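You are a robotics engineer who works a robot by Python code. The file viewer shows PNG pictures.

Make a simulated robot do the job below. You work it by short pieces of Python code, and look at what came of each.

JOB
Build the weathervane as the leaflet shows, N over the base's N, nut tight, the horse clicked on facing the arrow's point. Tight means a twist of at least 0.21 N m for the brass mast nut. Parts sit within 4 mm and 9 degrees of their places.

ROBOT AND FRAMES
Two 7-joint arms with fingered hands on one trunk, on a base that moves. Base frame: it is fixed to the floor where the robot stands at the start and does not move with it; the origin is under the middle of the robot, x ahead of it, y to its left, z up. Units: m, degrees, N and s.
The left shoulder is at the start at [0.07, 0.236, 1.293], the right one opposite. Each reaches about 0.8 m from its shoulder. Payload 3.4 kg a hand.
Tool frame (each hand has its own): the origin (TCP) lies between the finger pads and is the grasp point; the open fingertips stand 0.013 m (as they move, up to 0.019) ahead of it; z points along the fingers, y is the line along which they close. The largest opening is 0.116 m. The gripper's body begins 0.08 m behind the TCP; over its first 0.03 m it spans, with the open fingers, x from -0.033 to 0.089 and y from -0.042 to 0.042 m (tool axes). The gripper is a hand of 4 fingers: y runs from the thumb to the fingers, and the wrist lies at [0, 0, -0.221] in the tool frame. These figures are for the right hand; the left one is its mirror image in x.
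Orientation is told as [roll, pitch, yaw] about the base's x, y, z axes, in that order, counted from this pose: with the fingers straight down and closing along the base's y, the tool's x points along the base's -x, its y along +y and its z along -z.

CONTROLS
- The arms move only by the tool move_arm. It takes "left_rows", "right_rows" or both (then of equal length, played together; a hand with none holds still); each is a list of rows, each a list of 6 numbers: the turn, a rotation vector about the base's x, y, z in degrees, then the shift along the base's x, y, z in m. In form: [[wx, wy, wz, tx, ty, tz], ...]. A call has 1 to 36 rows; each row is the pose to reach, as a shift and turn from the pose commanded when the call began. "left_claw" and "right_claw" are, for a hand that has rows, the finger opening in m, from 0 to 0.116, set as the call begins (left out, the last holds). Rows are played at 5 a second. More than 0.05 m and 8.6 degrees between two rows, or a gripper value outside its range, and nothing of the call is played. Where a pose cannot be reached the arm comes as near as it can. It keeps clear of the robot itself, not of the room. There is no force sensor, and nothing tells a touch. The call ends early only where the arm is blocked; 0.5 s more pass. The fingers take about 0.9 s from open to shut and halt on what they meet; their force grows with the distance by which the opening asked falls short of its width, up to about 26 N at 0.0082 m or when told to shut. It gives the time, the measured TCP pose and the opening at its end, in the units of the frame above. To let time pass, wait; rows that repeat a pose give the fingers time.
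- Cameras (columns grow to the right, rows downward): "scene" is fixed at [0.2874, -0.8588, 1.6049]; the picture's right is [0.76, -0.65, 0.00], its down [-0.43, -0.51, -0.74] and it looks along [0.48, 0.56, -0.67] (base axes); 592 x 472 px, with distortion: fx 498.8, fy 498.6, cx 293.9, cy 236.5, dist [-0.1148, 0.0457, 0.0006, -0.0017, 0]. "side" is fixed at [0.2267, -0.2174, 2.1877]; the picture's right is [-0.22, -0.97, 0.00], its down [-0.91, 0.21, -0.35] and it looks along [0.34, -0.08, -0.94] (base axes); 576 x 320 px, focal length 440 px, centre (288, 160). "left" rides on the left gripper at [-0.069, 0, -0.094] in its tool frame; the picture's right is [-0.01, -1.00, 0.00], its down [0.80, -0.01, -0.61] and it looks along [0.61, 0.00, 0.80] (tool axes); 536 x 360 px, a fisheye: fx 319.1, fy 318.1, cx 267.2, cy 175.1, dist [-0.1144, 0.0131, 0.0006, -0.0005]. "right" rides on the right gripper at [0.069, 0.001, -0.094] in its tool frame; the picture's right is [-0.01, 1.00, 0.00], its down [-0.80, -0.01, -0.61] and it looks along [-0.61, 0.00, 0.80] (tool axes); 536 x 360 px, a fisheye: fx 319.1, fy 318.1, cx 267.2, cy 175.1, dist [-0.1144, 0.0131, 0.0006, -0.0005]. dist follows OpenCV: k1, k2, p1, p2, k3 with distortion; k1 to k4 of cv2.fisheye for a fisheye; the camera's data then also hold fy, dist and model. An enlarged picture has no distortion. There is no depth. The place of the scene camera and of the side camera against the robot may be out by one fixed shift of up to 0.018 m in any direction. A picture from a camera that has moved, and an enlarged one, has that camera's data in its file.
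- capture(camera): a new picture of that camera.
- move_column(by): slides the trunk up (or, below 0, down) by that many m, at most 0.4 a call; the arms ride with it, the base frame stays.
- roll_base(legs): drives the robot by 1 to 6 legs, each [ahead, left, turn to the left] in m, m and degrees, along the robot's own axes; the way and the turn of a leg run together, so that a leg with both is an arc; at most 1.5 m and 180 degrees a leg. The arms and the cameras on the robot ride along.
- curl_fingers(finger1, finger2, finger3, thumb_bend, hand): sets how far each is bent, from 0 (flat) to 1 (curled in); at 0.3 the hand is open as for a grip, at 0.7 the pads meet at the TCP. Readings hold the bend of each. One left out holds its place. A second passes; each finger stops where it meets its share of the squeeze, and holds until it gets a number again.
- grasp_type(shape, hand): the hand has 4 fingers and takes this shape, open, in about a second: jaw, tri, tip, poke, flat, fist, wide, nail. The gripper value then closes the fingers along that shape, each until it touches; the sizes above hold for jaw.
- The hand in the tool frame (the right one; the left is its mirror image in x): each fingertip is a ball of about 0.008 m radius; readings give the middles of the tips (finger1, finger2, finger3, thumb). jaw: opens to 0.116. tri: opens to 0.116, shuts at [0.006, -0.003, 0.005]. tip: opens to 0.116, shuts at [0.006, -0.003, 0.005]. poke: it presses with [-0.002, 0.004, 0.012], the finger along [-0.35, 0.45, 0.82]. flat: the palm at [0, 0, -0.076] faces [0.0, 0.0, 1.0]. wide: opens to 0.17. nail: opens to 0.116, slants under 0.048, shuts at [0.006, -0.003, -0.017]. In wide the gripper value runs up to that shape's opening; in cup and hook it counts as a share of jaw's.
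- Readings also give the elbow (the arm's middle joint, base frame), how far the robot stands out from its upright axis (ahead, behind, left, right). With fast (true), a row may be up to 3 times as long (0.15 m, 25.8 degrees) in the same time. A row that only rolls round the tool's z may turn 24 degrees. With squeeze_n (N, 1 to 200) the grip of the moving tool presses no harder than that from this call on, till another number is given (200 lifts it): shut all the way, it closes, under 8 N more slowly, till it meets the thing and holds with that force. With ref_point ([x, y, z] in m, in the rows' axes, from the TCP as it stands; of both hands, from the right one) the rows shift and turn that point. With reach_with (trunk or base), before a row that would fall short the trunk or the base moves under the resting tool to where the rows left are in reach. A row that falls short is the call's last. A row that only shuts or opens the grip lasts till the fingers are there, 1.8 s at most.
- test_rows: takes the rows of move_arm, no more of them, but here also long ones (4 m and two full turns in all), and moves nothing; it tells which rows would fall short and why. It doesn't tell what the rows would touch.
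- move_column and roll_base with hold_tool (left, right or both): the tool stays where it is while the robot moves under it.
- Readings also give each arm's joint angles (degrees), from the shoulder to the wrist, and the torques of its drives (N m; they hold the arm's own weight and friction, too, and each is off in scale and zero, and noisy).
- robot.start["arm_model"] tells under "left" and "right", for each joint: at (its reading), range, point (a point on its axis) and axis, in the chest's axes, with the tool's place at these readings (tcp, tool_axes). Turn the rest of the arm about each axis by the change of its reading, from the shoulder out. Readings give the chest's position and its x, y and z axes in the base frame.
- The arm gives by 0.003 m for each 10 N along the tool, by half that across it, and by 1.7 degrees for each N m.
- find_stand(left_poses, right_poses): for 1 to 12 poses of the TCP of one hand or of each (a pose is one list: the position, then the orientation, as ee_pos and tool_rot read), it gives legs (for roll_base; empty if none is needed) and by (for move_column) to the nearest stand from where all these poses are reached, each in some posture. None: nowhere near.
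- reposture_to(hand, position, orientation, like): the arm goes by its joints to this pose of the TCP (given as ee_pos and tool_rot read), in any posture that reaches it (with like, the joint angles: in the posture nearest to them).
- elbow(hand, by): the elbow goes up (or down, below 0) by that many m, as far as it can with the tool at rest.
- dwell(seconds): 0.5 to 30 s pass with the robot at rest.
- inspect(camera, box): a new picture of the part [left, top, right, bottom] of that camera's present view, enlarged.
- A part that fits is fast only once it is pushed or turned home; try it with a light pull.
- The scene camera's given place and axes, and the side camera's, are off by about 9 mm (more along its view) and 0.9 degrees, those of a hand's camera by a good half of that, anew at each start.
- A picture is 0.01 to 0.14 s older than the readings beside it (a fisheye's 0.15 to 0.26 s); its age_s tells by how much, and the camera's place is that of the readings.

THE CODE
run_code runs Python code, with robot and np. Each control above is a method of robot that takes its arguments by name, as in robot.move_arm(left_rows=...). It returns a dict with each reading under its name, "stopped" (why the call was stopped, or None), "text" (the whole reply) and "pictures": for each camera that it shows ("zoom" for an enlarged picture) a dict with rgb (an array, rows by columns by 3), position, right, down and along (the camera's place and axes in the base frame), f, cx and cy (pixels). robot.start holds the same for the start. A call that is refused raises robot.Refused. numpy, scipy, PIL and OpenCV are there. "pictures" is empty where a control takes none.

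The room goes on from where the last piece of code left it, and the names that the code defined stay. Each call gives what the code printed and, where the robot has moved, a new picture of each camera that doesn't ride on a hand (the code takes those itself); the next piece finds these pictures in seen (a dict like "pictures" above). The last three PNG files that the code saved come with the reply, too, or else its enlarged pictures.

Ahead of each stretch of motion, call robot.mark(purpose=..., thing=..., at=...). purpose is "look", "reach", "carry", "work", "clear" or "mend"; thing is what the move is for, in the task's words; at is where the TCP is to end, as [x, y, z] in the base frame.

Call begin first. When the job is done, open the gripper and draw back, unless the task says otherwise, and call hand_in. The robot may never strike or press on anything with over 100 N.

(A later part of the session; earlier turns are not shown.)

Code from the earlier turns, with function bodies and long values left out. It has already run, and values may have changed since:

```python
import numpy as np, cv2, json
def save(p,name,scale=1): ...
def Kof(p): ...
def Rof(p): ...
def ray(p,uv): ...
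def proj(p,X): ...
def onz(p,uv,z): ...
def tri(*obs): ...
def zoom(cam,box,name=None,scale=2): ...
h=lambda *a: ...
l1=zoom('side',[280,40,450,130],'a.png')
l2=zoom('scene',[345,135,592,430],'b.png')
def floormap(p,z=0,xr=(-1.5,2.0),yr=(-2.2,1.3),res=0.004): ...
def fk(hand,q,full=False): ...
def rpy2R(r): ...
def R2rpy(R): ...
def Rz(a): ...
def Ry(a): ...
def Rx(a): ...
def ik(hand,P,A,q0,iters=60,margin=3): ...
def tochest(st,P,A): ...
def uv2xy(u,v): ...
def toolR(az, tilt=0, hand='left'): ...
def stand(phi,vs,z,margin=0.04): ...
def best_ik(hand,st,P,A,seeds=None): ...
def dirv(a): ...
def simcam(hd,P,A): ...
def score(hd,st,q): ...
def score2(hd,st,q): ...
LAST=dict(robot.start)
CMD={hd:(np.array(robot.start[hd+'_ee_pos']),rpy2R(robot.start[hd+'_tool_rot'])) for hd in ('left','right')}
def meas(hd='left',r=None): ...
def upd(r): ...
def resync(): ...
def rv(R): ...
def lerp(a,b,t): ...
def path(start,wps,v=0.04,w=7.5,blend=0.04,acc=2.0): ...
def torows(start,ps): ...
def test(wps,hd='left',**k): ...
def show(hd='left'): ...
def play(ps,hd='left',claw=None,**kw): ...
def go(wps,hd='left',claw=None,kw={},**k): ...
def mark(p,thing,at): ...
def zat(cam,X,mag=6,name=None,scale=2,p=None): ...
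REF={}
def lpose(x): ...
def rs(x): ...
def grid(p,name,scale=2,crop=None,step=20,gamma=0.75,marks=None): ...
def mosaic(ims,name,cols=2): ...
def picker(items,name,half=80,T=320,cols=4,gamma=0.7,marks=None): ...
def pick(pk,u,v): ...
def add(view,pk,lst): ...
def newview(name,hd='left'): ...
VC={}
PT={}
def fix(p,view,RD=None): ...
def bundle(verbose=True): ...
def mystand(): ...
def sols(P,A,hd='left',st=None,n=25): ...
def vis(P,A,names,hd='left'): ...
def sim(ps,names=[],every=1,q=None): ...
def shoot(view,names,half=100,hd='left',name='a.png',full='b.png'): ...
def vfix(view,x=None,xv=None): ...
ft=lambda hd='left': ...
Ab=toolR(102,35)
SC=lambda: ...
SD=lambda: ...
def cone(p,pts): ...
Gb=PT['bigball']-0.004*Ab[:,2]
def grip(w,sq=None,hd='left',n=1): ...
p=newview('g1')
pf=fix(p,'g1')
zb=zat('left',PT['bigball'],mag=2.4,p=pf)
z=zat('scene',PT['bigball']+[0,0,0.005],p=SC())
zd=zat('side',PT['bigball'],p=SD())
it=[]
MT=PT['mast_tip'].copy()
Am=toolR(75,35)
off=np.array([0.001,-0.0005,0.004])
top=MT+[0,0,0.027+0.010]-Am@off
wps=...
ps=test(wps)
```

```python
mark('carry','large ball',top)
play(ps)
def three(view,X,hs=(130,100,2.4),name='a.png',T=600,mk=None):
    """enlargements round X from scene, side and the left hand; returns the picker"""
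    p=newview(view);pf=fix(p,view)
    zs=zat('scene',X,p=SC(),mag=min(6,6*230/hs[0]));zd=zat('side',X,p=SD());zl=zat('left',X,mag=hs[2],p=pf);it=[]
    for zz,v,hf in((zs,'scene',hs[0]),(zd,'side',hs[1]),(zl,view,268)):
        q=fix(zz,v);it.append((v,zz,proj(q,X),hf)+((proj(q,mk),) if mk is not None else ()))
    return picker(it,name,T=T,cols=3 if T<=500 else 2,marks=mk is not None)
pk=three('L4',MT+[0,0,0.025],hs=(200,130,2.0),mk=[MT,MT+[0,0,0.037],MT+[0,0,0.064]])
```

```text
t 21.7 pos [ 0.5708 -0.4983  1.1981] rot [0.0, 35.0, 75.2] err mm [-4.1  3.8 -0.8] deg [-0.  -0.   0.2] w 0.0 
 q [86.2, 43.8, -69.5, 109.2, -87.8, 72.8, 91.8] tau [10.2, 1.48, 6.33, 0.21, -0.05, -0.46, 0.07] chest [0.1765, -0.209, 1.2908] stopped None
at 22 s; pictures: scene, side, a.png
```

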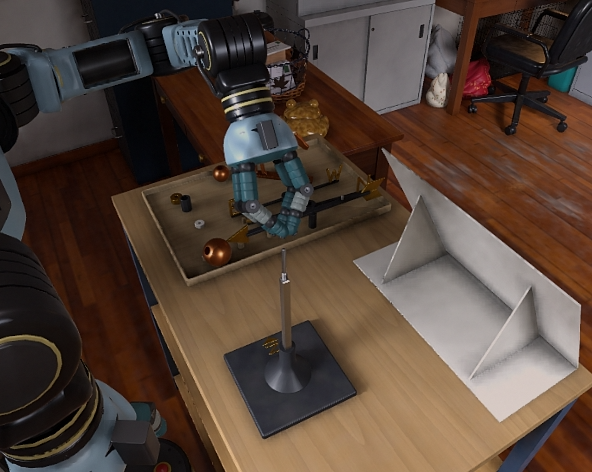

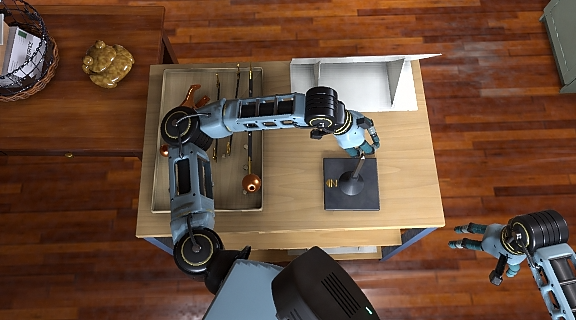

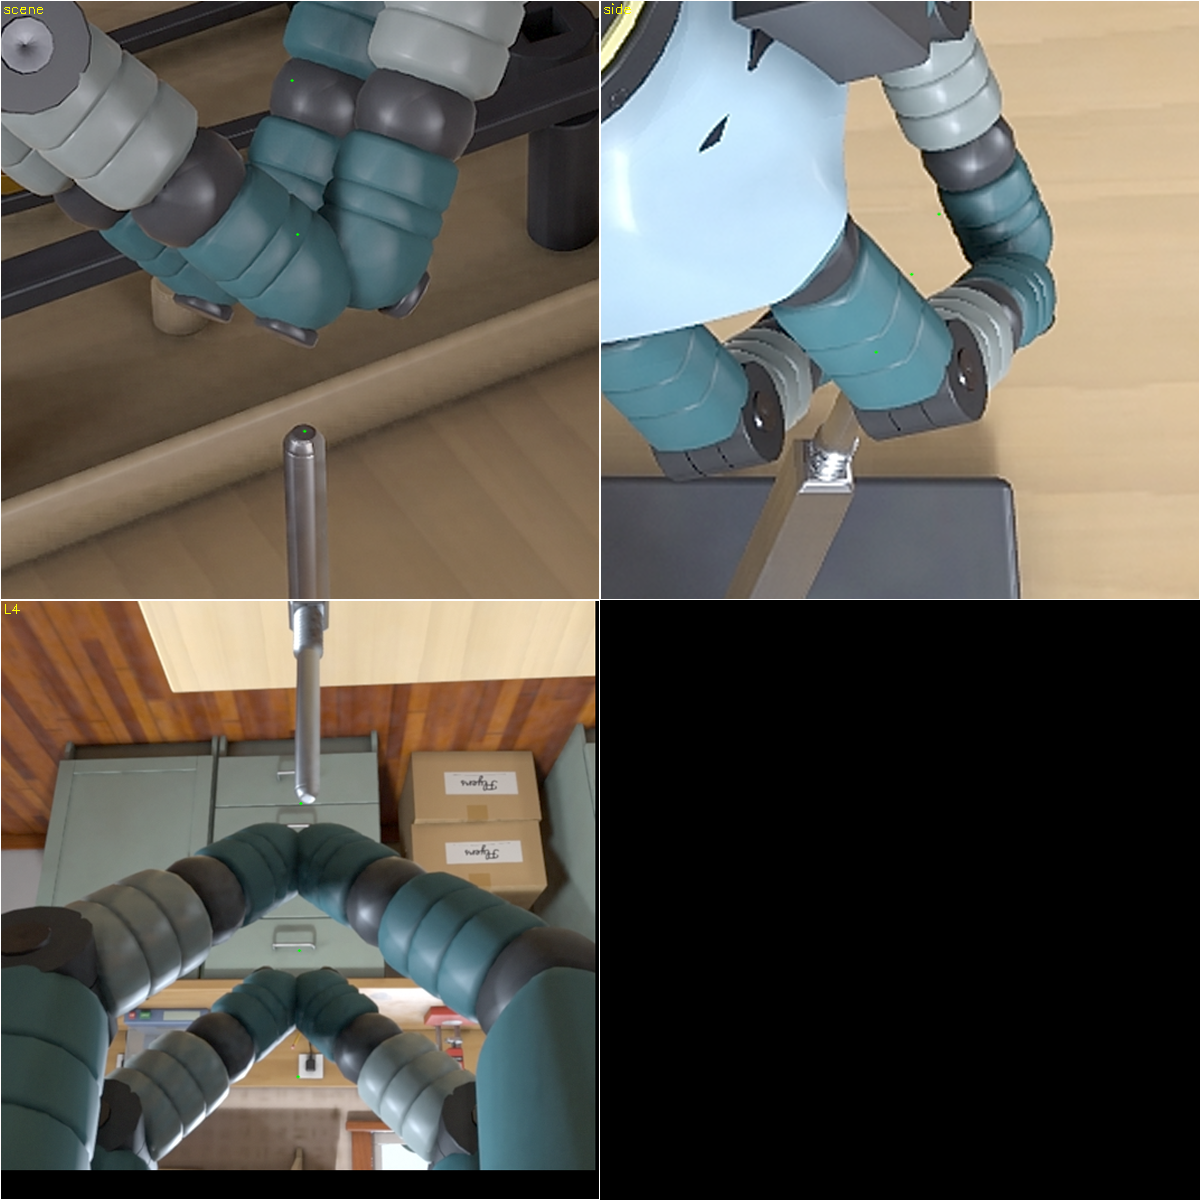

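```python
add('L4',pk,[('mast_tip',307,799)])
Xb=np.array([0.635,-0.195,0.89])
zs=zat('scene',Xb,p=SC(),mag=5);zd=zat('side',Xb,p=SD())
grid(zs,'a.png',2);grid(zd,'b.png',2)
it=[]
for k in ('apin1','apin2','NShub','atip'):
    z=zat('scene',PT[k],p=SC());uv=proj(fix(z,'scene'),PT[k]);it.append((k,z,uv,70,uv))
for k in ('apin1','apin2','NShub','atip'):
    z=zat('side',PT[k],p=SD());uv=proj(fix(z,'side'),PT[k]);it.append((k,z,uv,70,uv))
pk=picker(it,'c.png',marks=True)
```

```text
at 22 s; pictures: a.png, b.png, c.png
```

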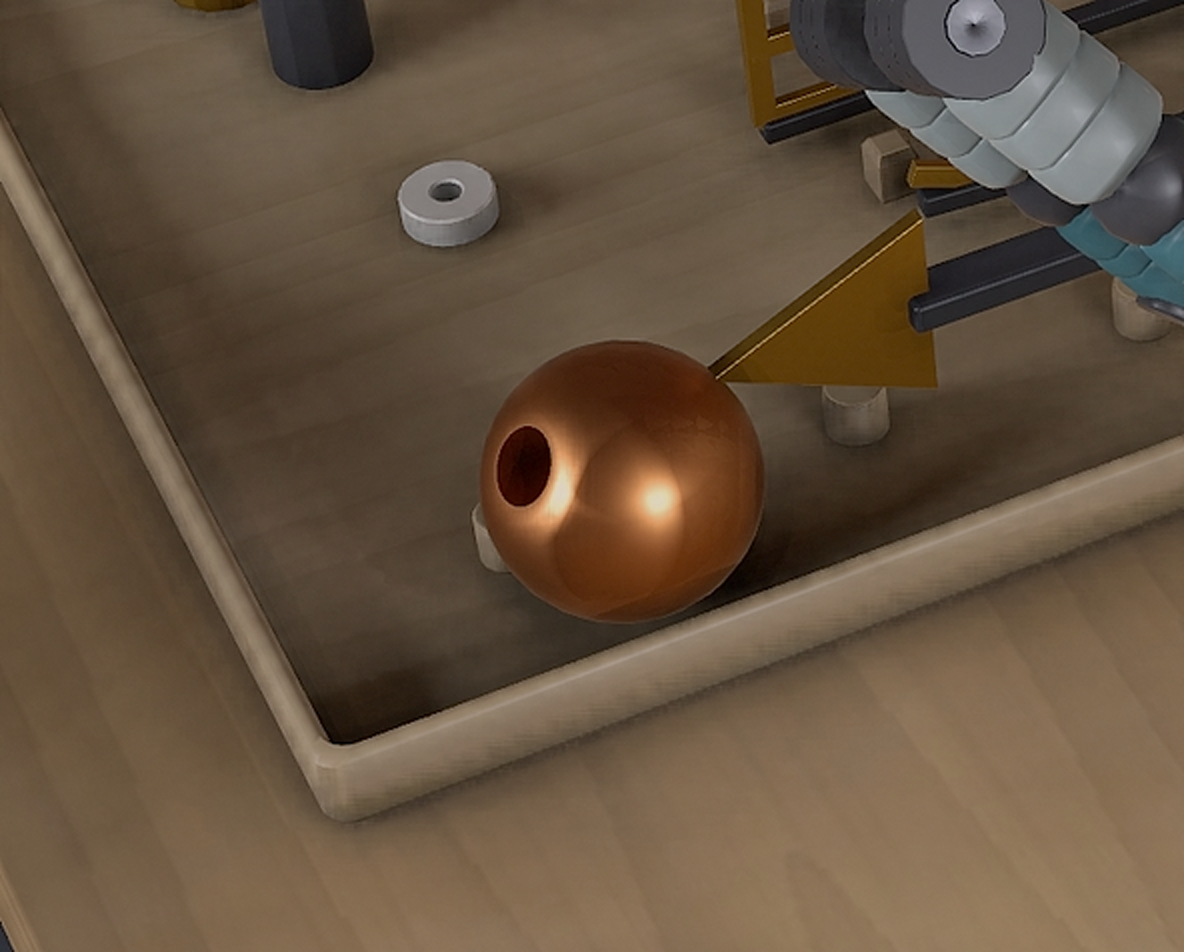

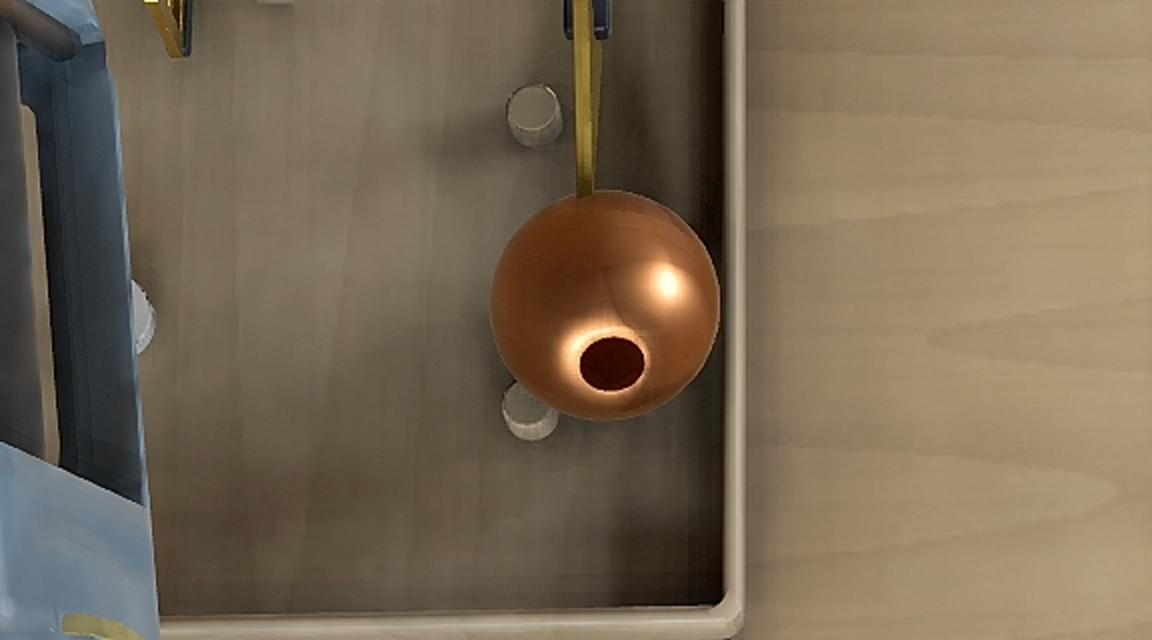

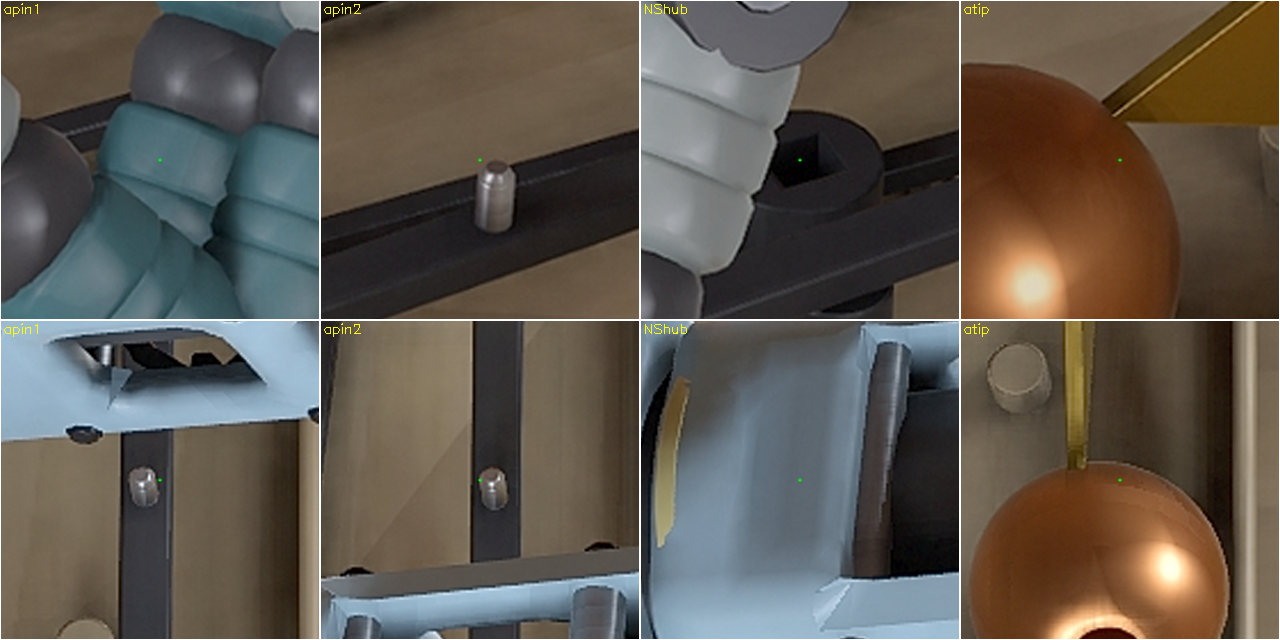

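```python
bundle(False);MT=PT['mast_tip'].copy();print(MT,VC['L4'])
qs=fix(zs,'scene');qd=fix(zd,'side')
us,a1,_=cone(qs,np.array([(622,340),(480,482),(764,482),(624,623),(722,381),(524,583)])/2)
ud,a2,_=cone(qd,np.array([(605,190),(491,304),(720,304),(606,420),(525,223),(686,386)])/2)
B,e=tri((qs,us),(qd,ud));Hh,e2=tri((qs,h(524,466)),(qd,h(612,363)))
ax=(Hh-B);print(B,e,Hh,e2,np.linalg.norm(ax));ax/=np.linalg.norm(ax)
print('tilt',np.degrees(np.arccos(ax[2])),'az',np.degrees(np.arctan2(ax[1],ax[0])))
print('arrow head top',tri((qs,h(919,212)),(qd,h(583,0))),'tip?',onz(qd,h(585,196),0.909),onz(qs,h(715,377),0.909))
print('peg',tri((qs,h(855,395)),(qd,h(533,111))),onz(qd,h(528,407),0.878))
wv=np.array([0.198,0.980,0]);print('to right wall',(B-PT['tray_in'])@wv, onz(qd,[h(724,100),h(724,500)],0.8764))
```

```text
cost 36.7 n 65 worst [('sq_top_c', 'scene', np.float64(0.31)), ('tray_in', 'L3', np.float64(0.29)), ('tray_in', 'scene', np.float64(0.29)), ('sq_bot_c', 'side', np.float64(0.27))]
scene [10.2  9.1 -1.2] [ 0.13 -0.5   0.51]
side [5.  3.3 5.5] [-0.1   0.04  0.14]
left [ 1.5 -1.2 -0.3] [ 0.37 -0.18  0.  ]
right [-4.4 -0.9  4.8] [-0.35 -0.25 -0.05]
[ 0.5754 -0.505   1.1587] [-0.0005 -0.      0.0002 -0.0002  0.0003 -0.0003]
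[ 0.6381 -0.202   0.8915] [2.9665222402743237e-05, 2.9665222402937946e-05] [ 0.6173 -0.2009  0.9083] [0.0001409201531631824, 0.00014092015316309137] 0.026835354339442032
tilt 51.13377612790671 az 176.92617984377796
arrow head top (array([ 0.7076, -0.2135,  0.9321]), [0.0020433361852482163, 0.002043336185248218]) tip? [ 0.6621 -0.2029  0.909 ] [ 0.6614 -0.205   0.909 ]
peg (array([ 0.7012, -0.1937,  0.8716]), [8.832236675436226e-05, 8.832236675414948e-05]) [ 0.6201 -0.1771  0.878 ]
to right wall 0.027061701840283368 [[ 0.6911 -0.2432  0.8764]
 [ 0.5852 -0.221   0.8764]]
at 22 s; pictures: none, as the robot has not moved
```

```python
Ab=Rx(-2)@toolR(-1.5,0);print('axis in tool',Ab.T@ax,Ab[:,1])
Gb=B+0.0012*Ab[:,2]
wps=[(np.array([0.615,-0.36,1.17]),toolR(45,18),0.045,0.08),(Gb+[0,0,0.07],Ab,0.045,0.04),(Gb,Ab,0.018)]
ps=test(wps);sim(ps,every=4)
mark('mend','large ball',Gb)
play(ps,claw=0.066)
pk=three('tmp',B,hs=(130,100,1.8),T=500)
```

```text
axis in tool [ 0.7777 -0.0005 -0.6286] [ 0.0262  0.999  -0.0349]
17 rows: every row is in reach
left fingertips at the last pose, as now bent (base frame): [[0.654, -0.195, 0.886], [0.616, -0.193, 0.885], [0.616, -0.204, 0.886], [0.654, -0.206, 0.887]]
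0 [ 0.577  -0.4945  1.1973] [ 87.  44. -71. 106. -86.  73.  87.] 0.0 
4 [ 0.6076 -0.3831  1.1677] [ 91.  57. -76. 109. -73.  86.  55.] 0.0 
8 [ 0.6263 -0.2826  1.0673] [ 85.  72. -86. 121. -84.  84.  22.] 0.0 
12 [ 0.6378 -0.2041  0.9456] [  67.   82.  -91.  126. -107.   71.   -3.] 0.0 
16 [ 0.6381 -0.202   0.8903] [  55.   78.  -88.  120. -114.   65.   -3.] 0.0 
t 26.1 pos [ 0.635  -0.1988  0.8905] rot [-2.0, 0.1, -1.2] err mm [-3.1  3.2  0.2] deg [0.   0.15 0.3 ] w 0.0661 
 q [54.2, 79.7, -88.0, 122.5, -114.8, 64.0, -2.0] tau [4.85, 5.08, 4.36, 1.93, -0.15, 0.11, 0.14] chest [0.1755, -0.2072, 1.2896] stopped None
at 26 s; pictures: scene, side, a.png
```

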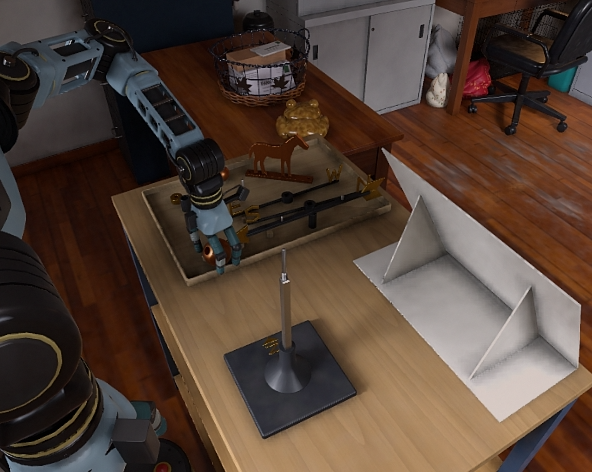

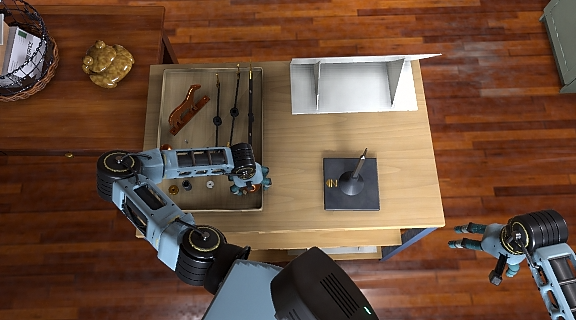

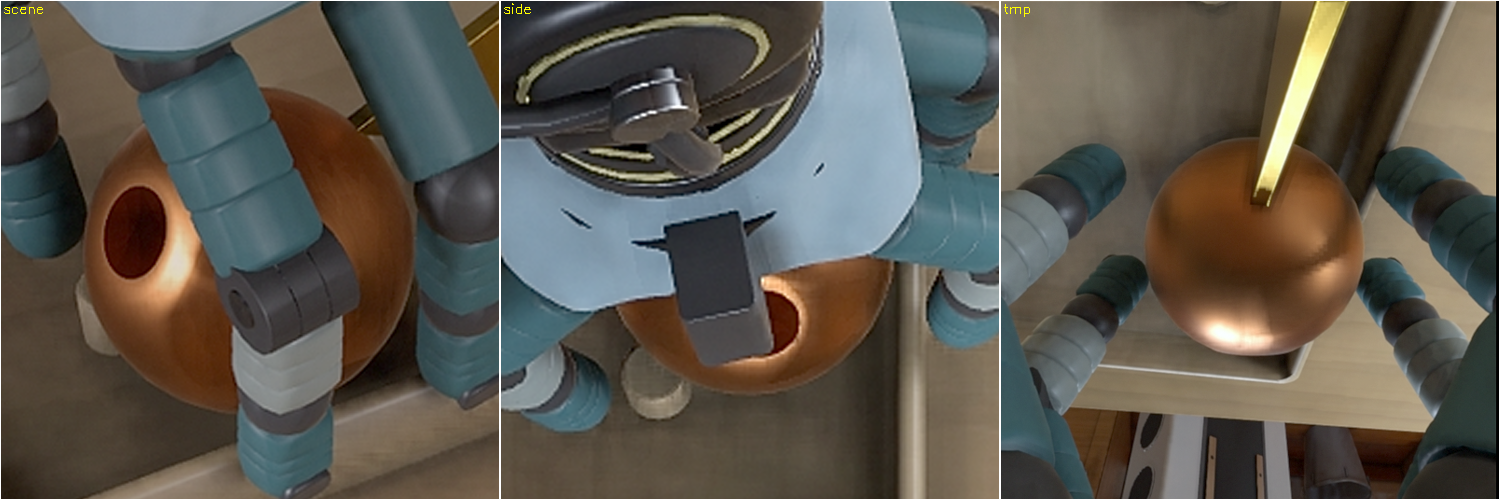

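```python
grip(0.0,22)
mark('mend','large ball',Gb+[-0.014,0,0.045])
go([(Gb+[-0.014,0.0,0.009],Ab,0.005,0.004),(Gb+[-0.015,0,0.045],Ab,0.012)])
print(LAST['left_fingertips'])
pk=three('g2',B+[-0.015,0,0.045],hs=(130,100,1.8),T=500,mk=[B+[-0.015,0,0.045],Hh+[-0.015,0,0.045]])
```

```text
t 27.6 pos [ 0.6347 -0.1991  0.8916] rot [-2.0, 0.1, -1.4] err mm [-3.4  2.9  1.3] deg [0.   0.15 0.1 ] w 0.0474 
 q [54.2, 79.7, -88.0, 122.4, -114.5, 64.1, -2.4] tau [5.21, 5.68, 4.02, 0.78, -0.15, 0.2, 0.38] chest [0.1751, -0.2074, 1.2896] stopped None
[[-0.0194, 0.0247, 0.0043], [0.0192, 0.0289, 0.0051], [0.019, -0.0296, 0.0053], [-0.0193, -0.0358, 0.0041]] [0.59, 0.56, 0.55, 0.51]
t 30.1 pos [ 0.62   -0.2002  0.937 ] rot [-2.1, -0.2, -1.4] err mm [-3.1  1.8  1.7] deg [-0.1  -0.15  0.1 ] w 0.0116 
 q [56.9, 84.0, -84.4, 130.5, -111.3, 69.7, -0.4] tau [5.65, 5.51, 5.1, 1.82, -0.02, 0.11, 0.08] chest [0.1756, -0.2071, 1.2896] stopped None
[[-0.0188, -0.0034, -0.0011], [0.0185, 0.0016, 0.0012], [0.0183, -0.0078, 0.0025], [-0.0194, -0.0115, 0.0021]]
at 31 s; pictures: scene, side, a.png
```

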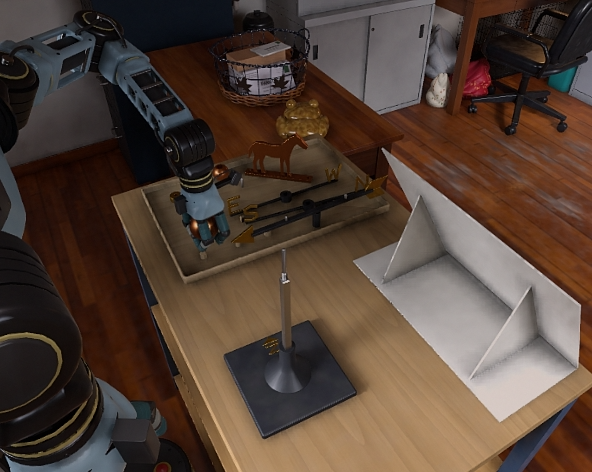

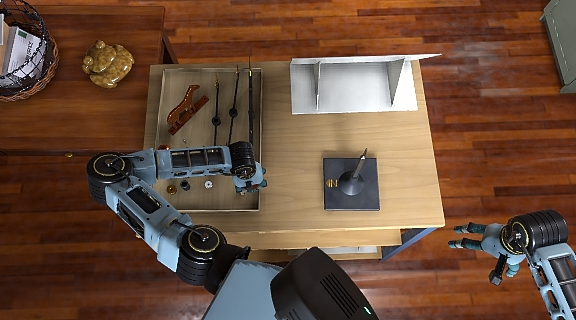

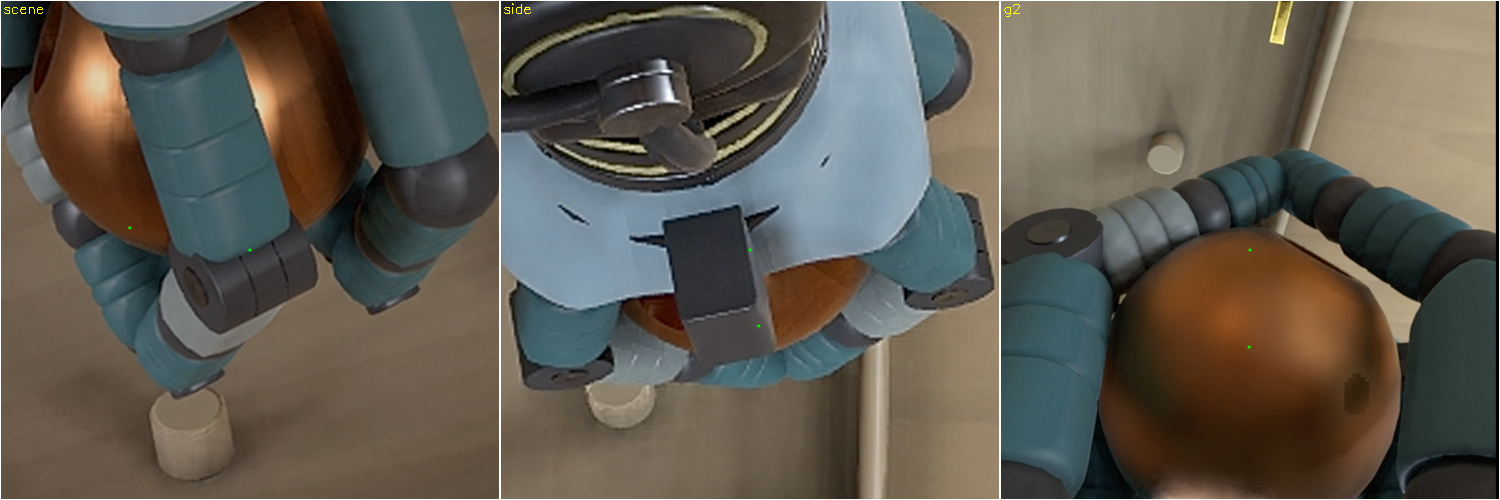

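```python
Xb=CMD['left'][0]+CMD['left'][1]@[0,0,-0.04]
p=newview('g2');save(p,'a.png',2)
zs=zat('scene',Xb,p=SC());zd=zat('side',Xb,p=SD())
pk=picker([('scene',zs,proj(fix(zs,'scene'),Xb),150),('side',zd,proj(fix(zd,'side'),Xb),120)],'b.png',T=700,cols=2,gamma=0.55)
print(LAST['left_bend'])
```

```text
[0.76, 0.74, 0.71, 0.65]
at 33 s; pictures: a.png, b.png
```

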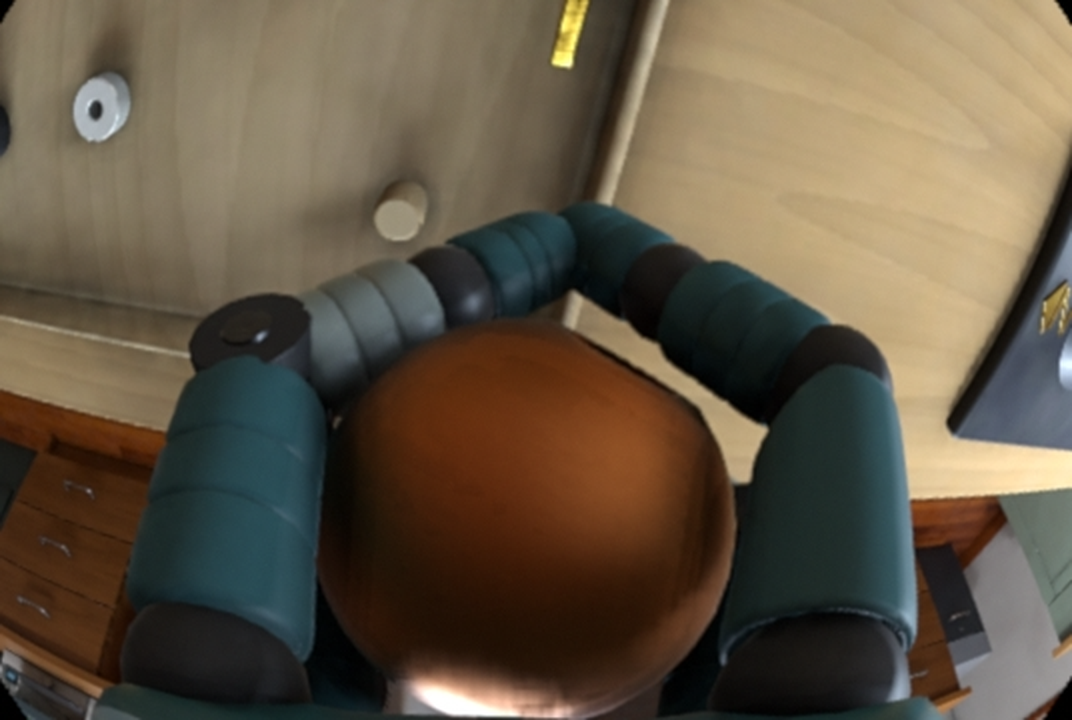

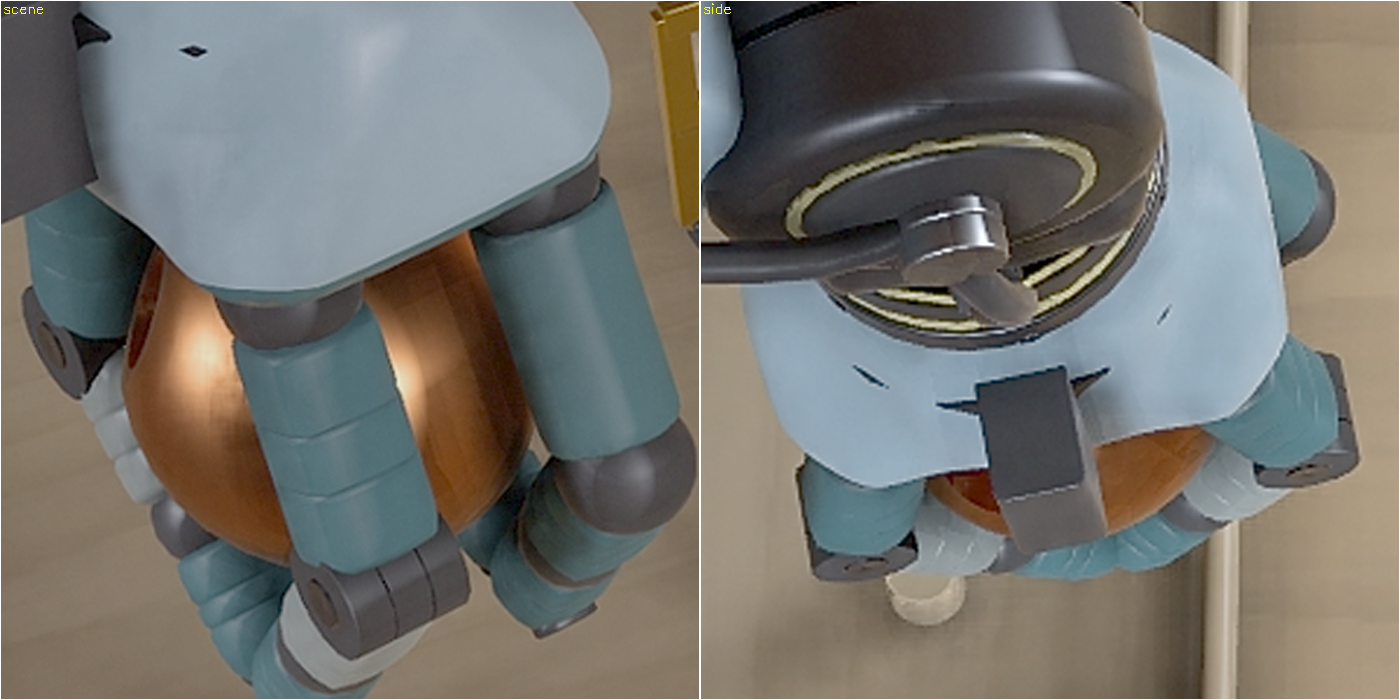

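```python
q=fix(p,'g2')
uvb,ang,al=cone(q,np.array([(520,318),(430,342),(352,402),(735,520),(715,600),(660,670),(350,640),(560,716)])/2);print(al)
Bc=q['position']+ray(q,uvb)*0.0291/np.sin(ang);P,A=CMD['left'];print('ball in tool',A.T@(Bc-P))
def onsphere(q,uv,C,R):
    d=ray(q,uv);o=q['position']-C;b=o@d;disc=b*b-(o@o-R*R);return q['position']+d*(-b-np.sqrt(max(disc,0)))
H1=onsphere(fix(zs,'scene'),pick(pk,141,318)[2],Bc,0.0268);a=(H1-Bc)/np.linalg.norm(H1-Bc);print(a,np.degrees(np.arccos(a[2])),np.degrees(np.arctan2(a[1],a[0])))
p2=newview('tmp');print(np.abs(p2['rgb'].astype(int)-p['rgb']).mean())
save(p2,'a.png',1.5)
for k,a_,b_ in [('lf_baseNL',(l2,h(381,403)),(l1,h(82,517))),('lf_baseNR',(l2,h(856,914)),(l1,h(931,490)))]:
    print(k,tri((fix(a_[0],'scene'),a_[1]),(fix(b_[0],'side'),b_[1])))
print('tray foot',onz(fix(REF['scene','tray_c2'],'scene'),np.array([455,420])/1.5,0.858),PT['tray_in'])
```

```text
[18.9226 18.6272 18.9328 19.2564 18.943  18.7004 19.2749 18.5921]
ball in tool [ 0.0016 -0.0003 -0.0395]
[-0.7446  0.5996  0.2934] 72.93625135323184 141.15623549969908
3.0230721393034825
lf_baseNL (array([ 0.8549, -0.3811,  0.8578]), [6.98331276917642e-05, 6.98331276918811e-05])
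lf_baseNR (array([ 0.7759, -0.7937,  0.8579]), [0.0008791527833499151, 0.0008791527833498272])
tray foot [ 0.5564 -0.2165  0.858 ] [ 0.5581 -0.2134  0.8764]
at 35 s; pictures: a.png
```

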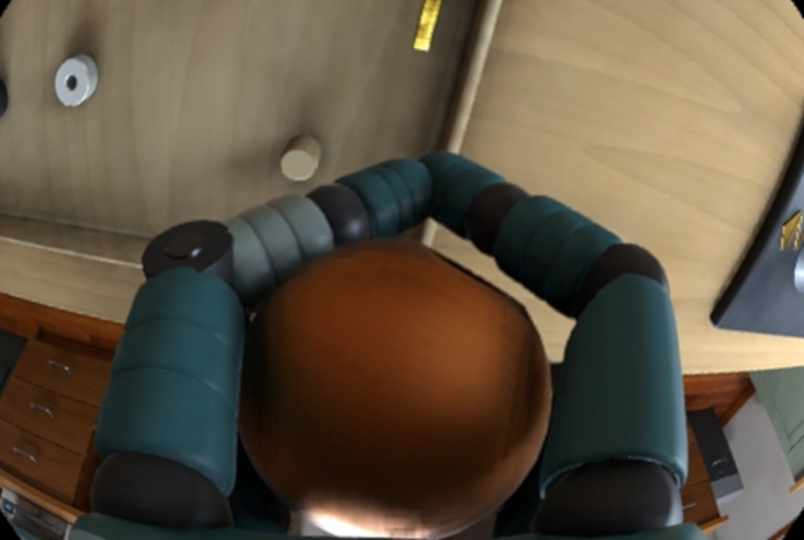

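```python
ZT=0.8565
def lean(az,t): return Rz(az)@Ry(t)@Rz(-az)
a_tool=A.T@a
Ar=lean(52,12)@toolR(90,0);Bs=np.array([0.665,-0.335,ZT+0.0291])
Gr=Bs+0.004*Ar[:,2];aw=Ar@a_tool;print(aw,np.degrees(np.arccos(aw[2])),np.degrees(np.arctan2(aw[1],aw[0])))
print('tips z',(np.array([[sx*0.019,sy*0.035,0.005] for sx in(-1,1) for sy in(-1,1)])@Ar.T+Gr)[:,2]-ZT)
wps=[(Gr+[-0.005,0.01,0.06],Ar,0.03,0.03),(Gr,Ar,0.018)]
ps=test(wps);sim(ps,every=5)
mark('mend','large ball',Gr)
play(ps)
grip(0.024)
pk=three('g3',Bs+[0,0,0.012],hs=(130,100,1.5),T=500)
```

```text
[-0.5163 -0.6919  0.5047] 59.69121386528653 -126.73010475201549
tips z [0.0127 0.0217 0.0189 0.0279]
17 rows: every row is in reach
left fingertips at the last pose, as now bent (base frame): [[0.664, -0.314, 0.88], [0.659, -0.352, 0.884], [0.668, -0.352, 0.881], [0.673, -0.314, 0.875]]
0 [ 0.6239 -0.2045  0.9354] [  57.   81.  -83.  128. -110.   71.    1.] 0.0 
5 [ 0.6377 -0.2517  0.9378] [  57.   72.  -78.  118. -104.   74.   32.] 0.0 
10 [ 0.6523 -0.3012  0.9404] [  59.   64.  -77.  108. -100.   73.   66.] 0.0 
15 [ 0.6641 -0.3349  0.886 ] [  57.   55.  -81.   96. -102.   66.   80.] 0.0 
16 [ 0.6645 -0.3357  0.8817] [  57.   54.  -81.   95. -102.   65.   80.] 0.0 
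t 41.2 pos [ 0.6616 -0.3328  0.882 ] rot [7.3, 9.2, 90.6] err mm [-2.9  2.9  0.3] deg [ 0.23 -0.15  0.01] w 0.0108 
 q [58.1, 56.4, -83.9, 97.8, -101.9, 64.0, 81.6] tau [8.98, 4.19, 5.72, 2.15, 0.0, -0.12, 0.16] chest [0.1756, -0.2082, 1.2918] stopped None
t 42.8 pos [ 0.6615 -0.3328  0.882 ] rot [7.3, 9.2, 90.6] err mm [-3.   2.9  0.3] deg [ 0.23 -0.15  0.01] w 0.0244 
 q [58.1, 56.4, -83.9, 97.9, -102.0, 63.9, 81.7] tau [9.44, 3.69, 5.75, 1.85, 0.07, -0.05, 0.11] chest [0.1755, -0.2082, 1.2918] stopped None
[[-0.0186, 0.0217, 0.0051], [0.0191, 0.0204, 0.0047], [0.0188, -0.0196, 0.0053], [-0.0192, -0.0212, 0.0043]] [0.61, 0.61, 0.61, 0.62]
at 43 s; pictures: scene, side, a.png
```

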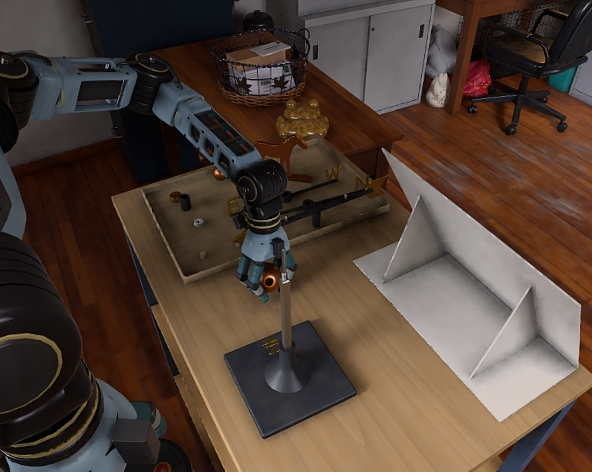

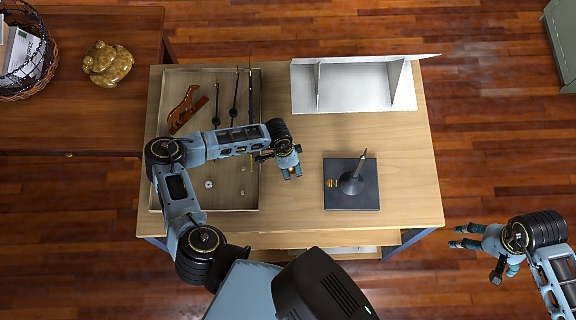

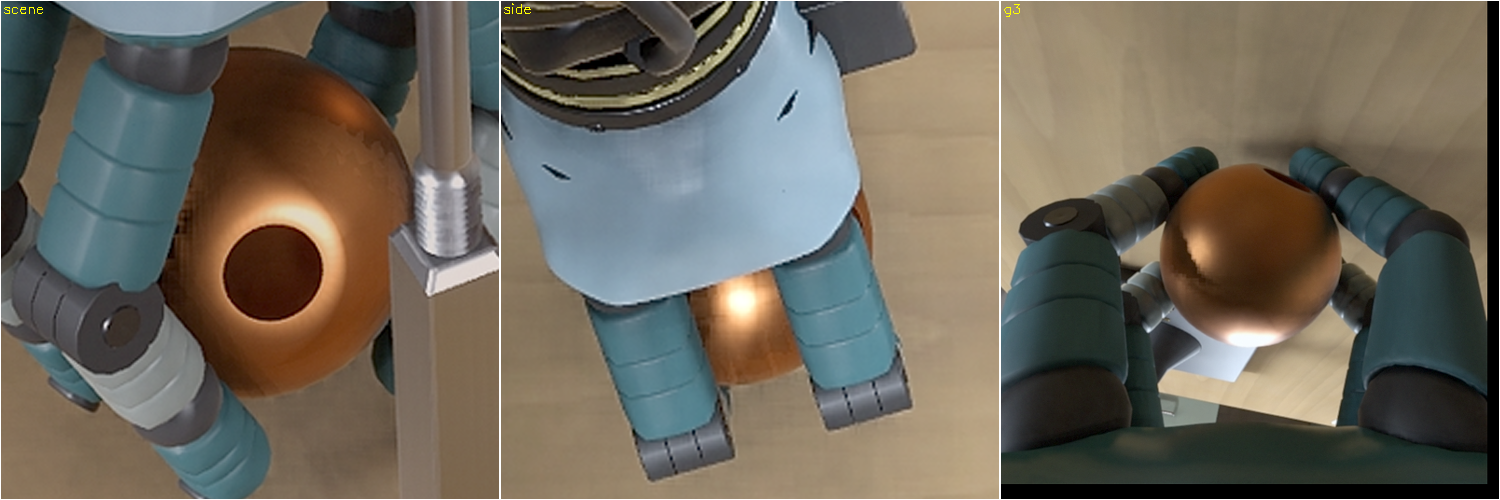

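```python
grip(0.038);grip(0.053)
pk=three('g4',Bs,hs=(130,100,2.0),T=600)
```

```text
t 44.0 pos [ 0.6616 -0.3328  0.882 ] rot [7.3, 9.2, 90.6] err mm [-2.9  2.9  0.3] deg [ 0.23 -0.15  0.01] w 0.035 
 q [58.1, 56.4, -83.9, 97.9, -102.0, 63.9, 81.7] tau [9.31, 4.0, 5.81, 2.14, 0.08, -0.06, 0.13] chest [0.1756, -0.2082, 1.2918] stopped None
[[-0.0189, 0.0224, 0.0036], [0.0188, 0.0236, 0.0034], [0.0191, -0.025, 0.0038], [-0.0199, -0.0243, 0.0045]] [0.61, 0.59, 0.58, 0.57]
t 45.2 pos [ 0.6615 -0.3328  0.8823] rot [7.2, 9.2, 90.6] err mm [-3.   2.9  0.6] deg [ 0.23 -0.25  0.03] w 0.0544 
 q [58.1, 56.5, -83.8, 97.9, -102.0, 64.0, 81.7] tau [9.08, 3.79, 5.51, 1.8, 0.03, -0.01, 0.11] chest [0.1754, -0.2081, 1.2918] stopped None
[[-0.019, 0.035, 0.0038], [0.0187, 0.0337, 0.0038], [0.0192, -0.0357, 0.0044], [-0.0187, -0.0353, 0.0037]] [0.51, 0.52, 0.51, 0.5]
at 45 s; pictures: scene, side, a.png
```

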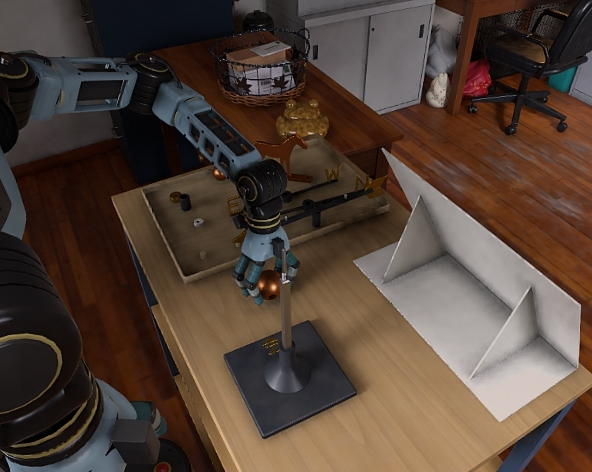

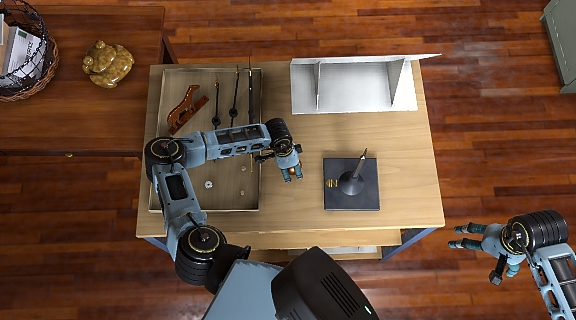

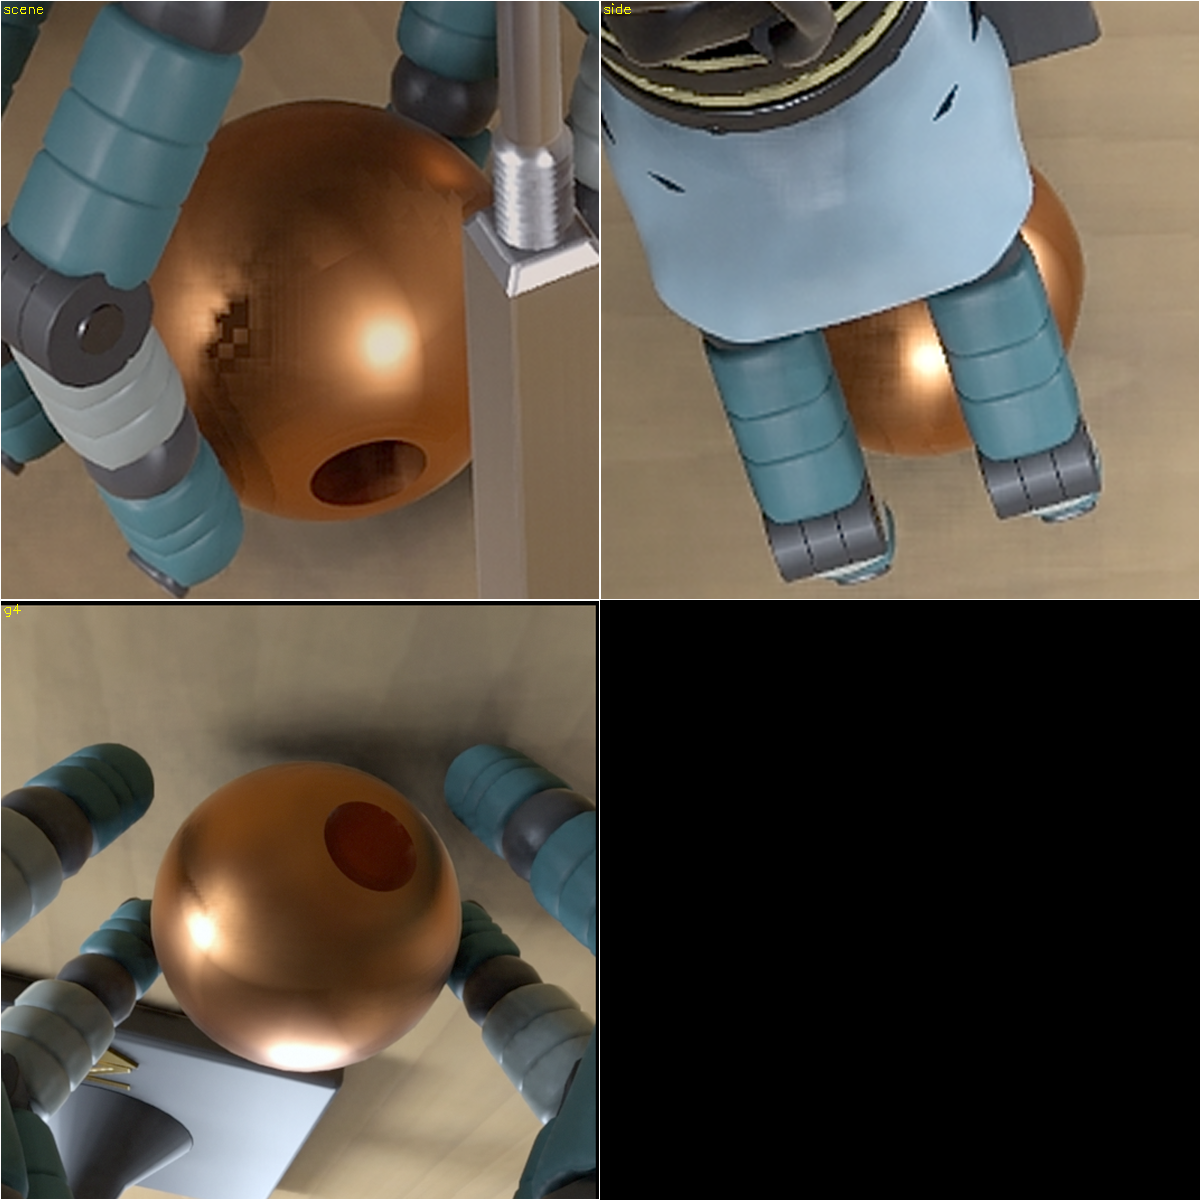

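```python
def pkq(pk,u,v):
    lab,p,uv=pick(pk,u,v);return fix(p,lab),uv
def pkcone(pk,pts):
    q=pkq(pk,*pts[0])[0];uv,ang,al=cone(q,np.array([pick(pk,*x)[2] for x in pts]));return (q,uv),ang,np.ptp(al)
o1,an1,e1=pkcone(pk,[(316,100),(210,127),(400,117),(470,163),(335,521),(250,502),(465,468)])
o2,an2,e2=pkcone(pk,[(305,761),(152,905),(461,915),(305,1070),(200,800),(410,1030),(200,1030)])
B,e=tri(o1,o2);print(B,e,e1,e2,np.linalg.norm(B-o2[0]['position'])*np.sin(an2))
Ha=onsphere(*pkq(pk,368,473),B,0.0268);Hb=onsphere(*pkq(pk,370,846),B,0.0268)
def azel(a): a=a/np.linalg.norm(a);return round(float(np.degrees(np.arctan2(a[1],a[0])))%360,1),round(float(np.degrees(np.arcsin(a[2]))),1)
print(azel(Ha-B),azel(B-Hb),'in tool',CMD['left'][1].T@(B-CMD['left'][0]))
```

```text
[ 0.6661 -0.3386  0.8858] [5.66996599925185e-06, 5.669965999300193e-06] 0.08083940808608592 0.2174576955311327 0.02966392241892932
(245.3, -12.3) (244.6, -10.6) in tool [ 0.0036 -0.0011 -0.0037]
at 45 s; pictures: none, as the robot has not moved
```

```python
def about(C,off,A0,A1,n=4):
    return [(C-Ai@off,Ai) for Ai in [lerp((np.zeros(3),A0),(np.zeros(3),A1),t)[1] for t in np.linspace(0,1,n+1)[1:]]]
off=np.array([0,0,-0.0045]);A1=toolR(65,-20);A2=toolR(65,22)
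w1=about(B,off,CMD['left'][1],A1);w2=about(B+[0,0,0.0005],off,A1,A2)
ps=test(w1+w2,blend=0.0);sim(ps,every=4)
mark('mend','large ball',w2[-1][0])
go(w1,blend=0.003)
grip(0.038,10)
pk=three('g5',B,hs=(130,100,2.0),T=500,mk=[B,B+0.0268*(Ha-B)/np.linalg.norm(Ha-B)])
```

```text
13 rows: every row is in reach
left fingertips at the last pose, as now bent (base frame): [[0.637, -0.308, 0.871], [0.623, -0.34, 0.885], [0.686, -0.37, 0.885], [0.701, -0.337, 0.871]]
0 [ 0.6647 -0.3362  0.8816] [  59.   54.  -84.   94. -102.   66.   80.] 0.0 
4 [ 0.6664 -0.3377  0.8814] [  68.   39.  -95.   87. -109.   83.   75.] 0.0 
8 [ 0.6661 -0.3386  0.8818] [  68.   48.  -95.   94. -107.   70.   66.] 0.0 
12 [ 0.6654 -0.3402  0.8821] [ 57.  60. -85.  96. -94.  51.  48.] 0.0 
t 47.4 pos [ 0.6634 -0.3364  0.8815] rot [-0.1, -19.9, 65.0] err mm [-3.4  0.8 -0.1] deg [-0.13 -0.04 -0.03] w 0.054 
 q [67.2, 35.9, -94.9, 87.7, -114.7, 90.2, 73.0] tau [11.43, 1.56, 4.9, 1.17, -0.24, 0.42, 0.09] chest [0.1753, -0.2087, 1.2904] stopped None
t 48.9 pos [ 0.6638 -0.3359  0.8813] rot [-0.1, -19.9, 65.0] err mm [-3.   1.3 -0.3] deg [-0.13 -0.04 -0.03] w 0.0385 
 q [67.2, 35.9, -95.0, 87.7, -114.7, 90.2, 72.9] tau [11.68, 2.4, 5.42, 1.6, -0.21, 0.42, 0.09] chest [0.1754, -0.2085, 1.2904] stopped None
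[[-0.019, 0.0259, 0.004], [0.0192, 0.0258, 0.0035], [0.0184, -0.027, 0.0045], [-0.0187, -0.0254, 0.0038]] [0.57, 0.57, 0.57, 0.57]
at 49 s; pictures: scene, side, a.png
```

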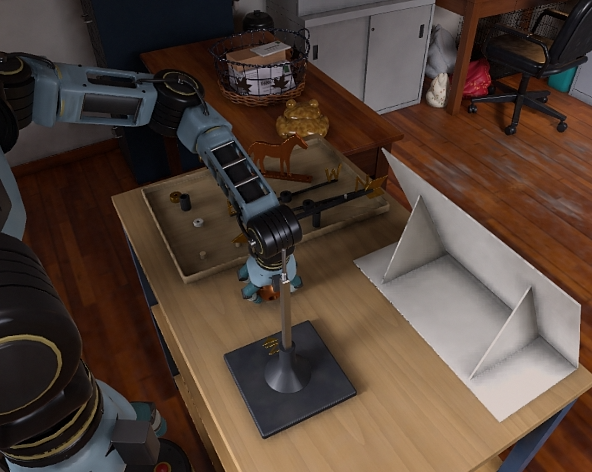

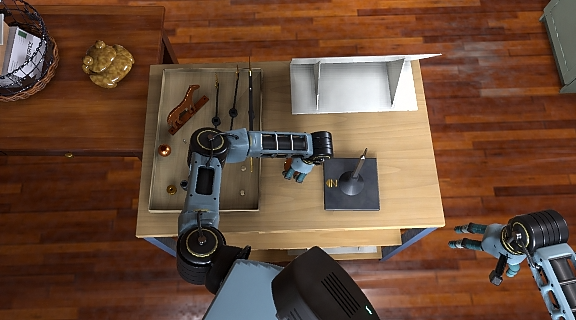

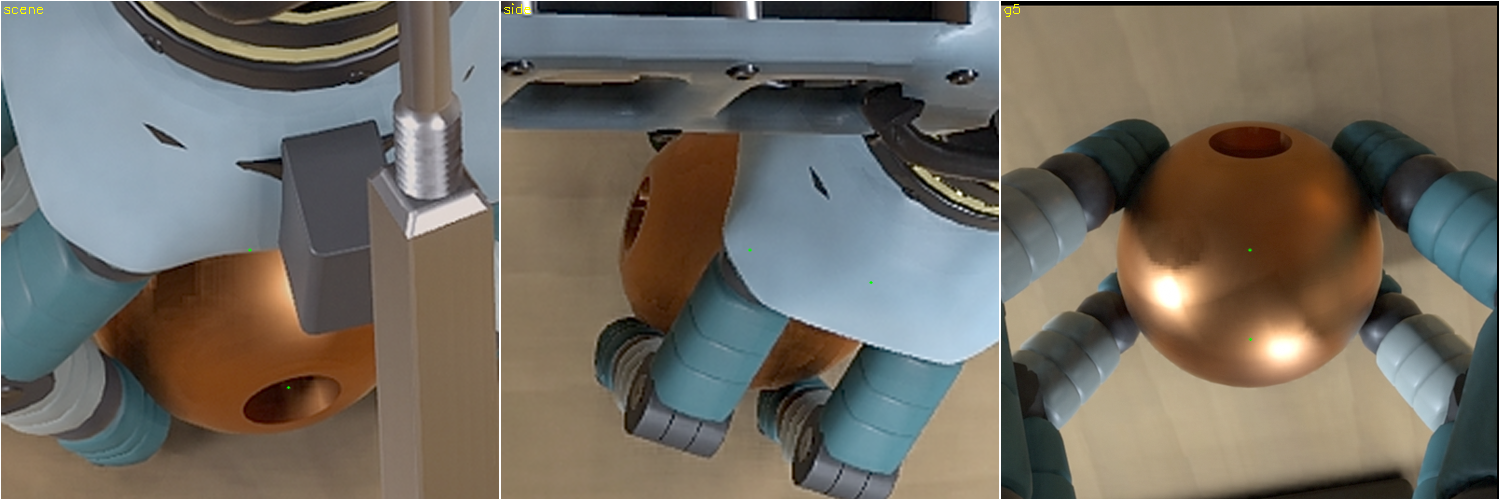

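```python
go(w2,blend=0.003);print(LAST['left_fingertips'])
pk=three('g6',B,hs=(130,100,2.0),T=600,mk=[B])
```

```text
t 51.2 pos [ 0.662  -0.3367  0.8822] rot [-0.2, 22.0, 64.8] err mm [-3.4  3.5  0.1] deg [-0.08 -0.17 -0.13] w 0.0387 
 q [54.7, 61.9, -82.8, 99.7, -96.1, 51.5, 49.1] tau [8.31, 5.21, 5.82, 2.2, 0.13, -0.25, 0.11] chest [0.1778, -0.2085, 1.2906] stopped None
[[-0.0193, 0.0268, 0.0045], [0.0187, 0.0266, 0.0052], [0.0187, -0.0267, 0.0048], [-0.0176, -0.0269, 0.0037]]
at 51 s; pictures: scene, side, a.png
```

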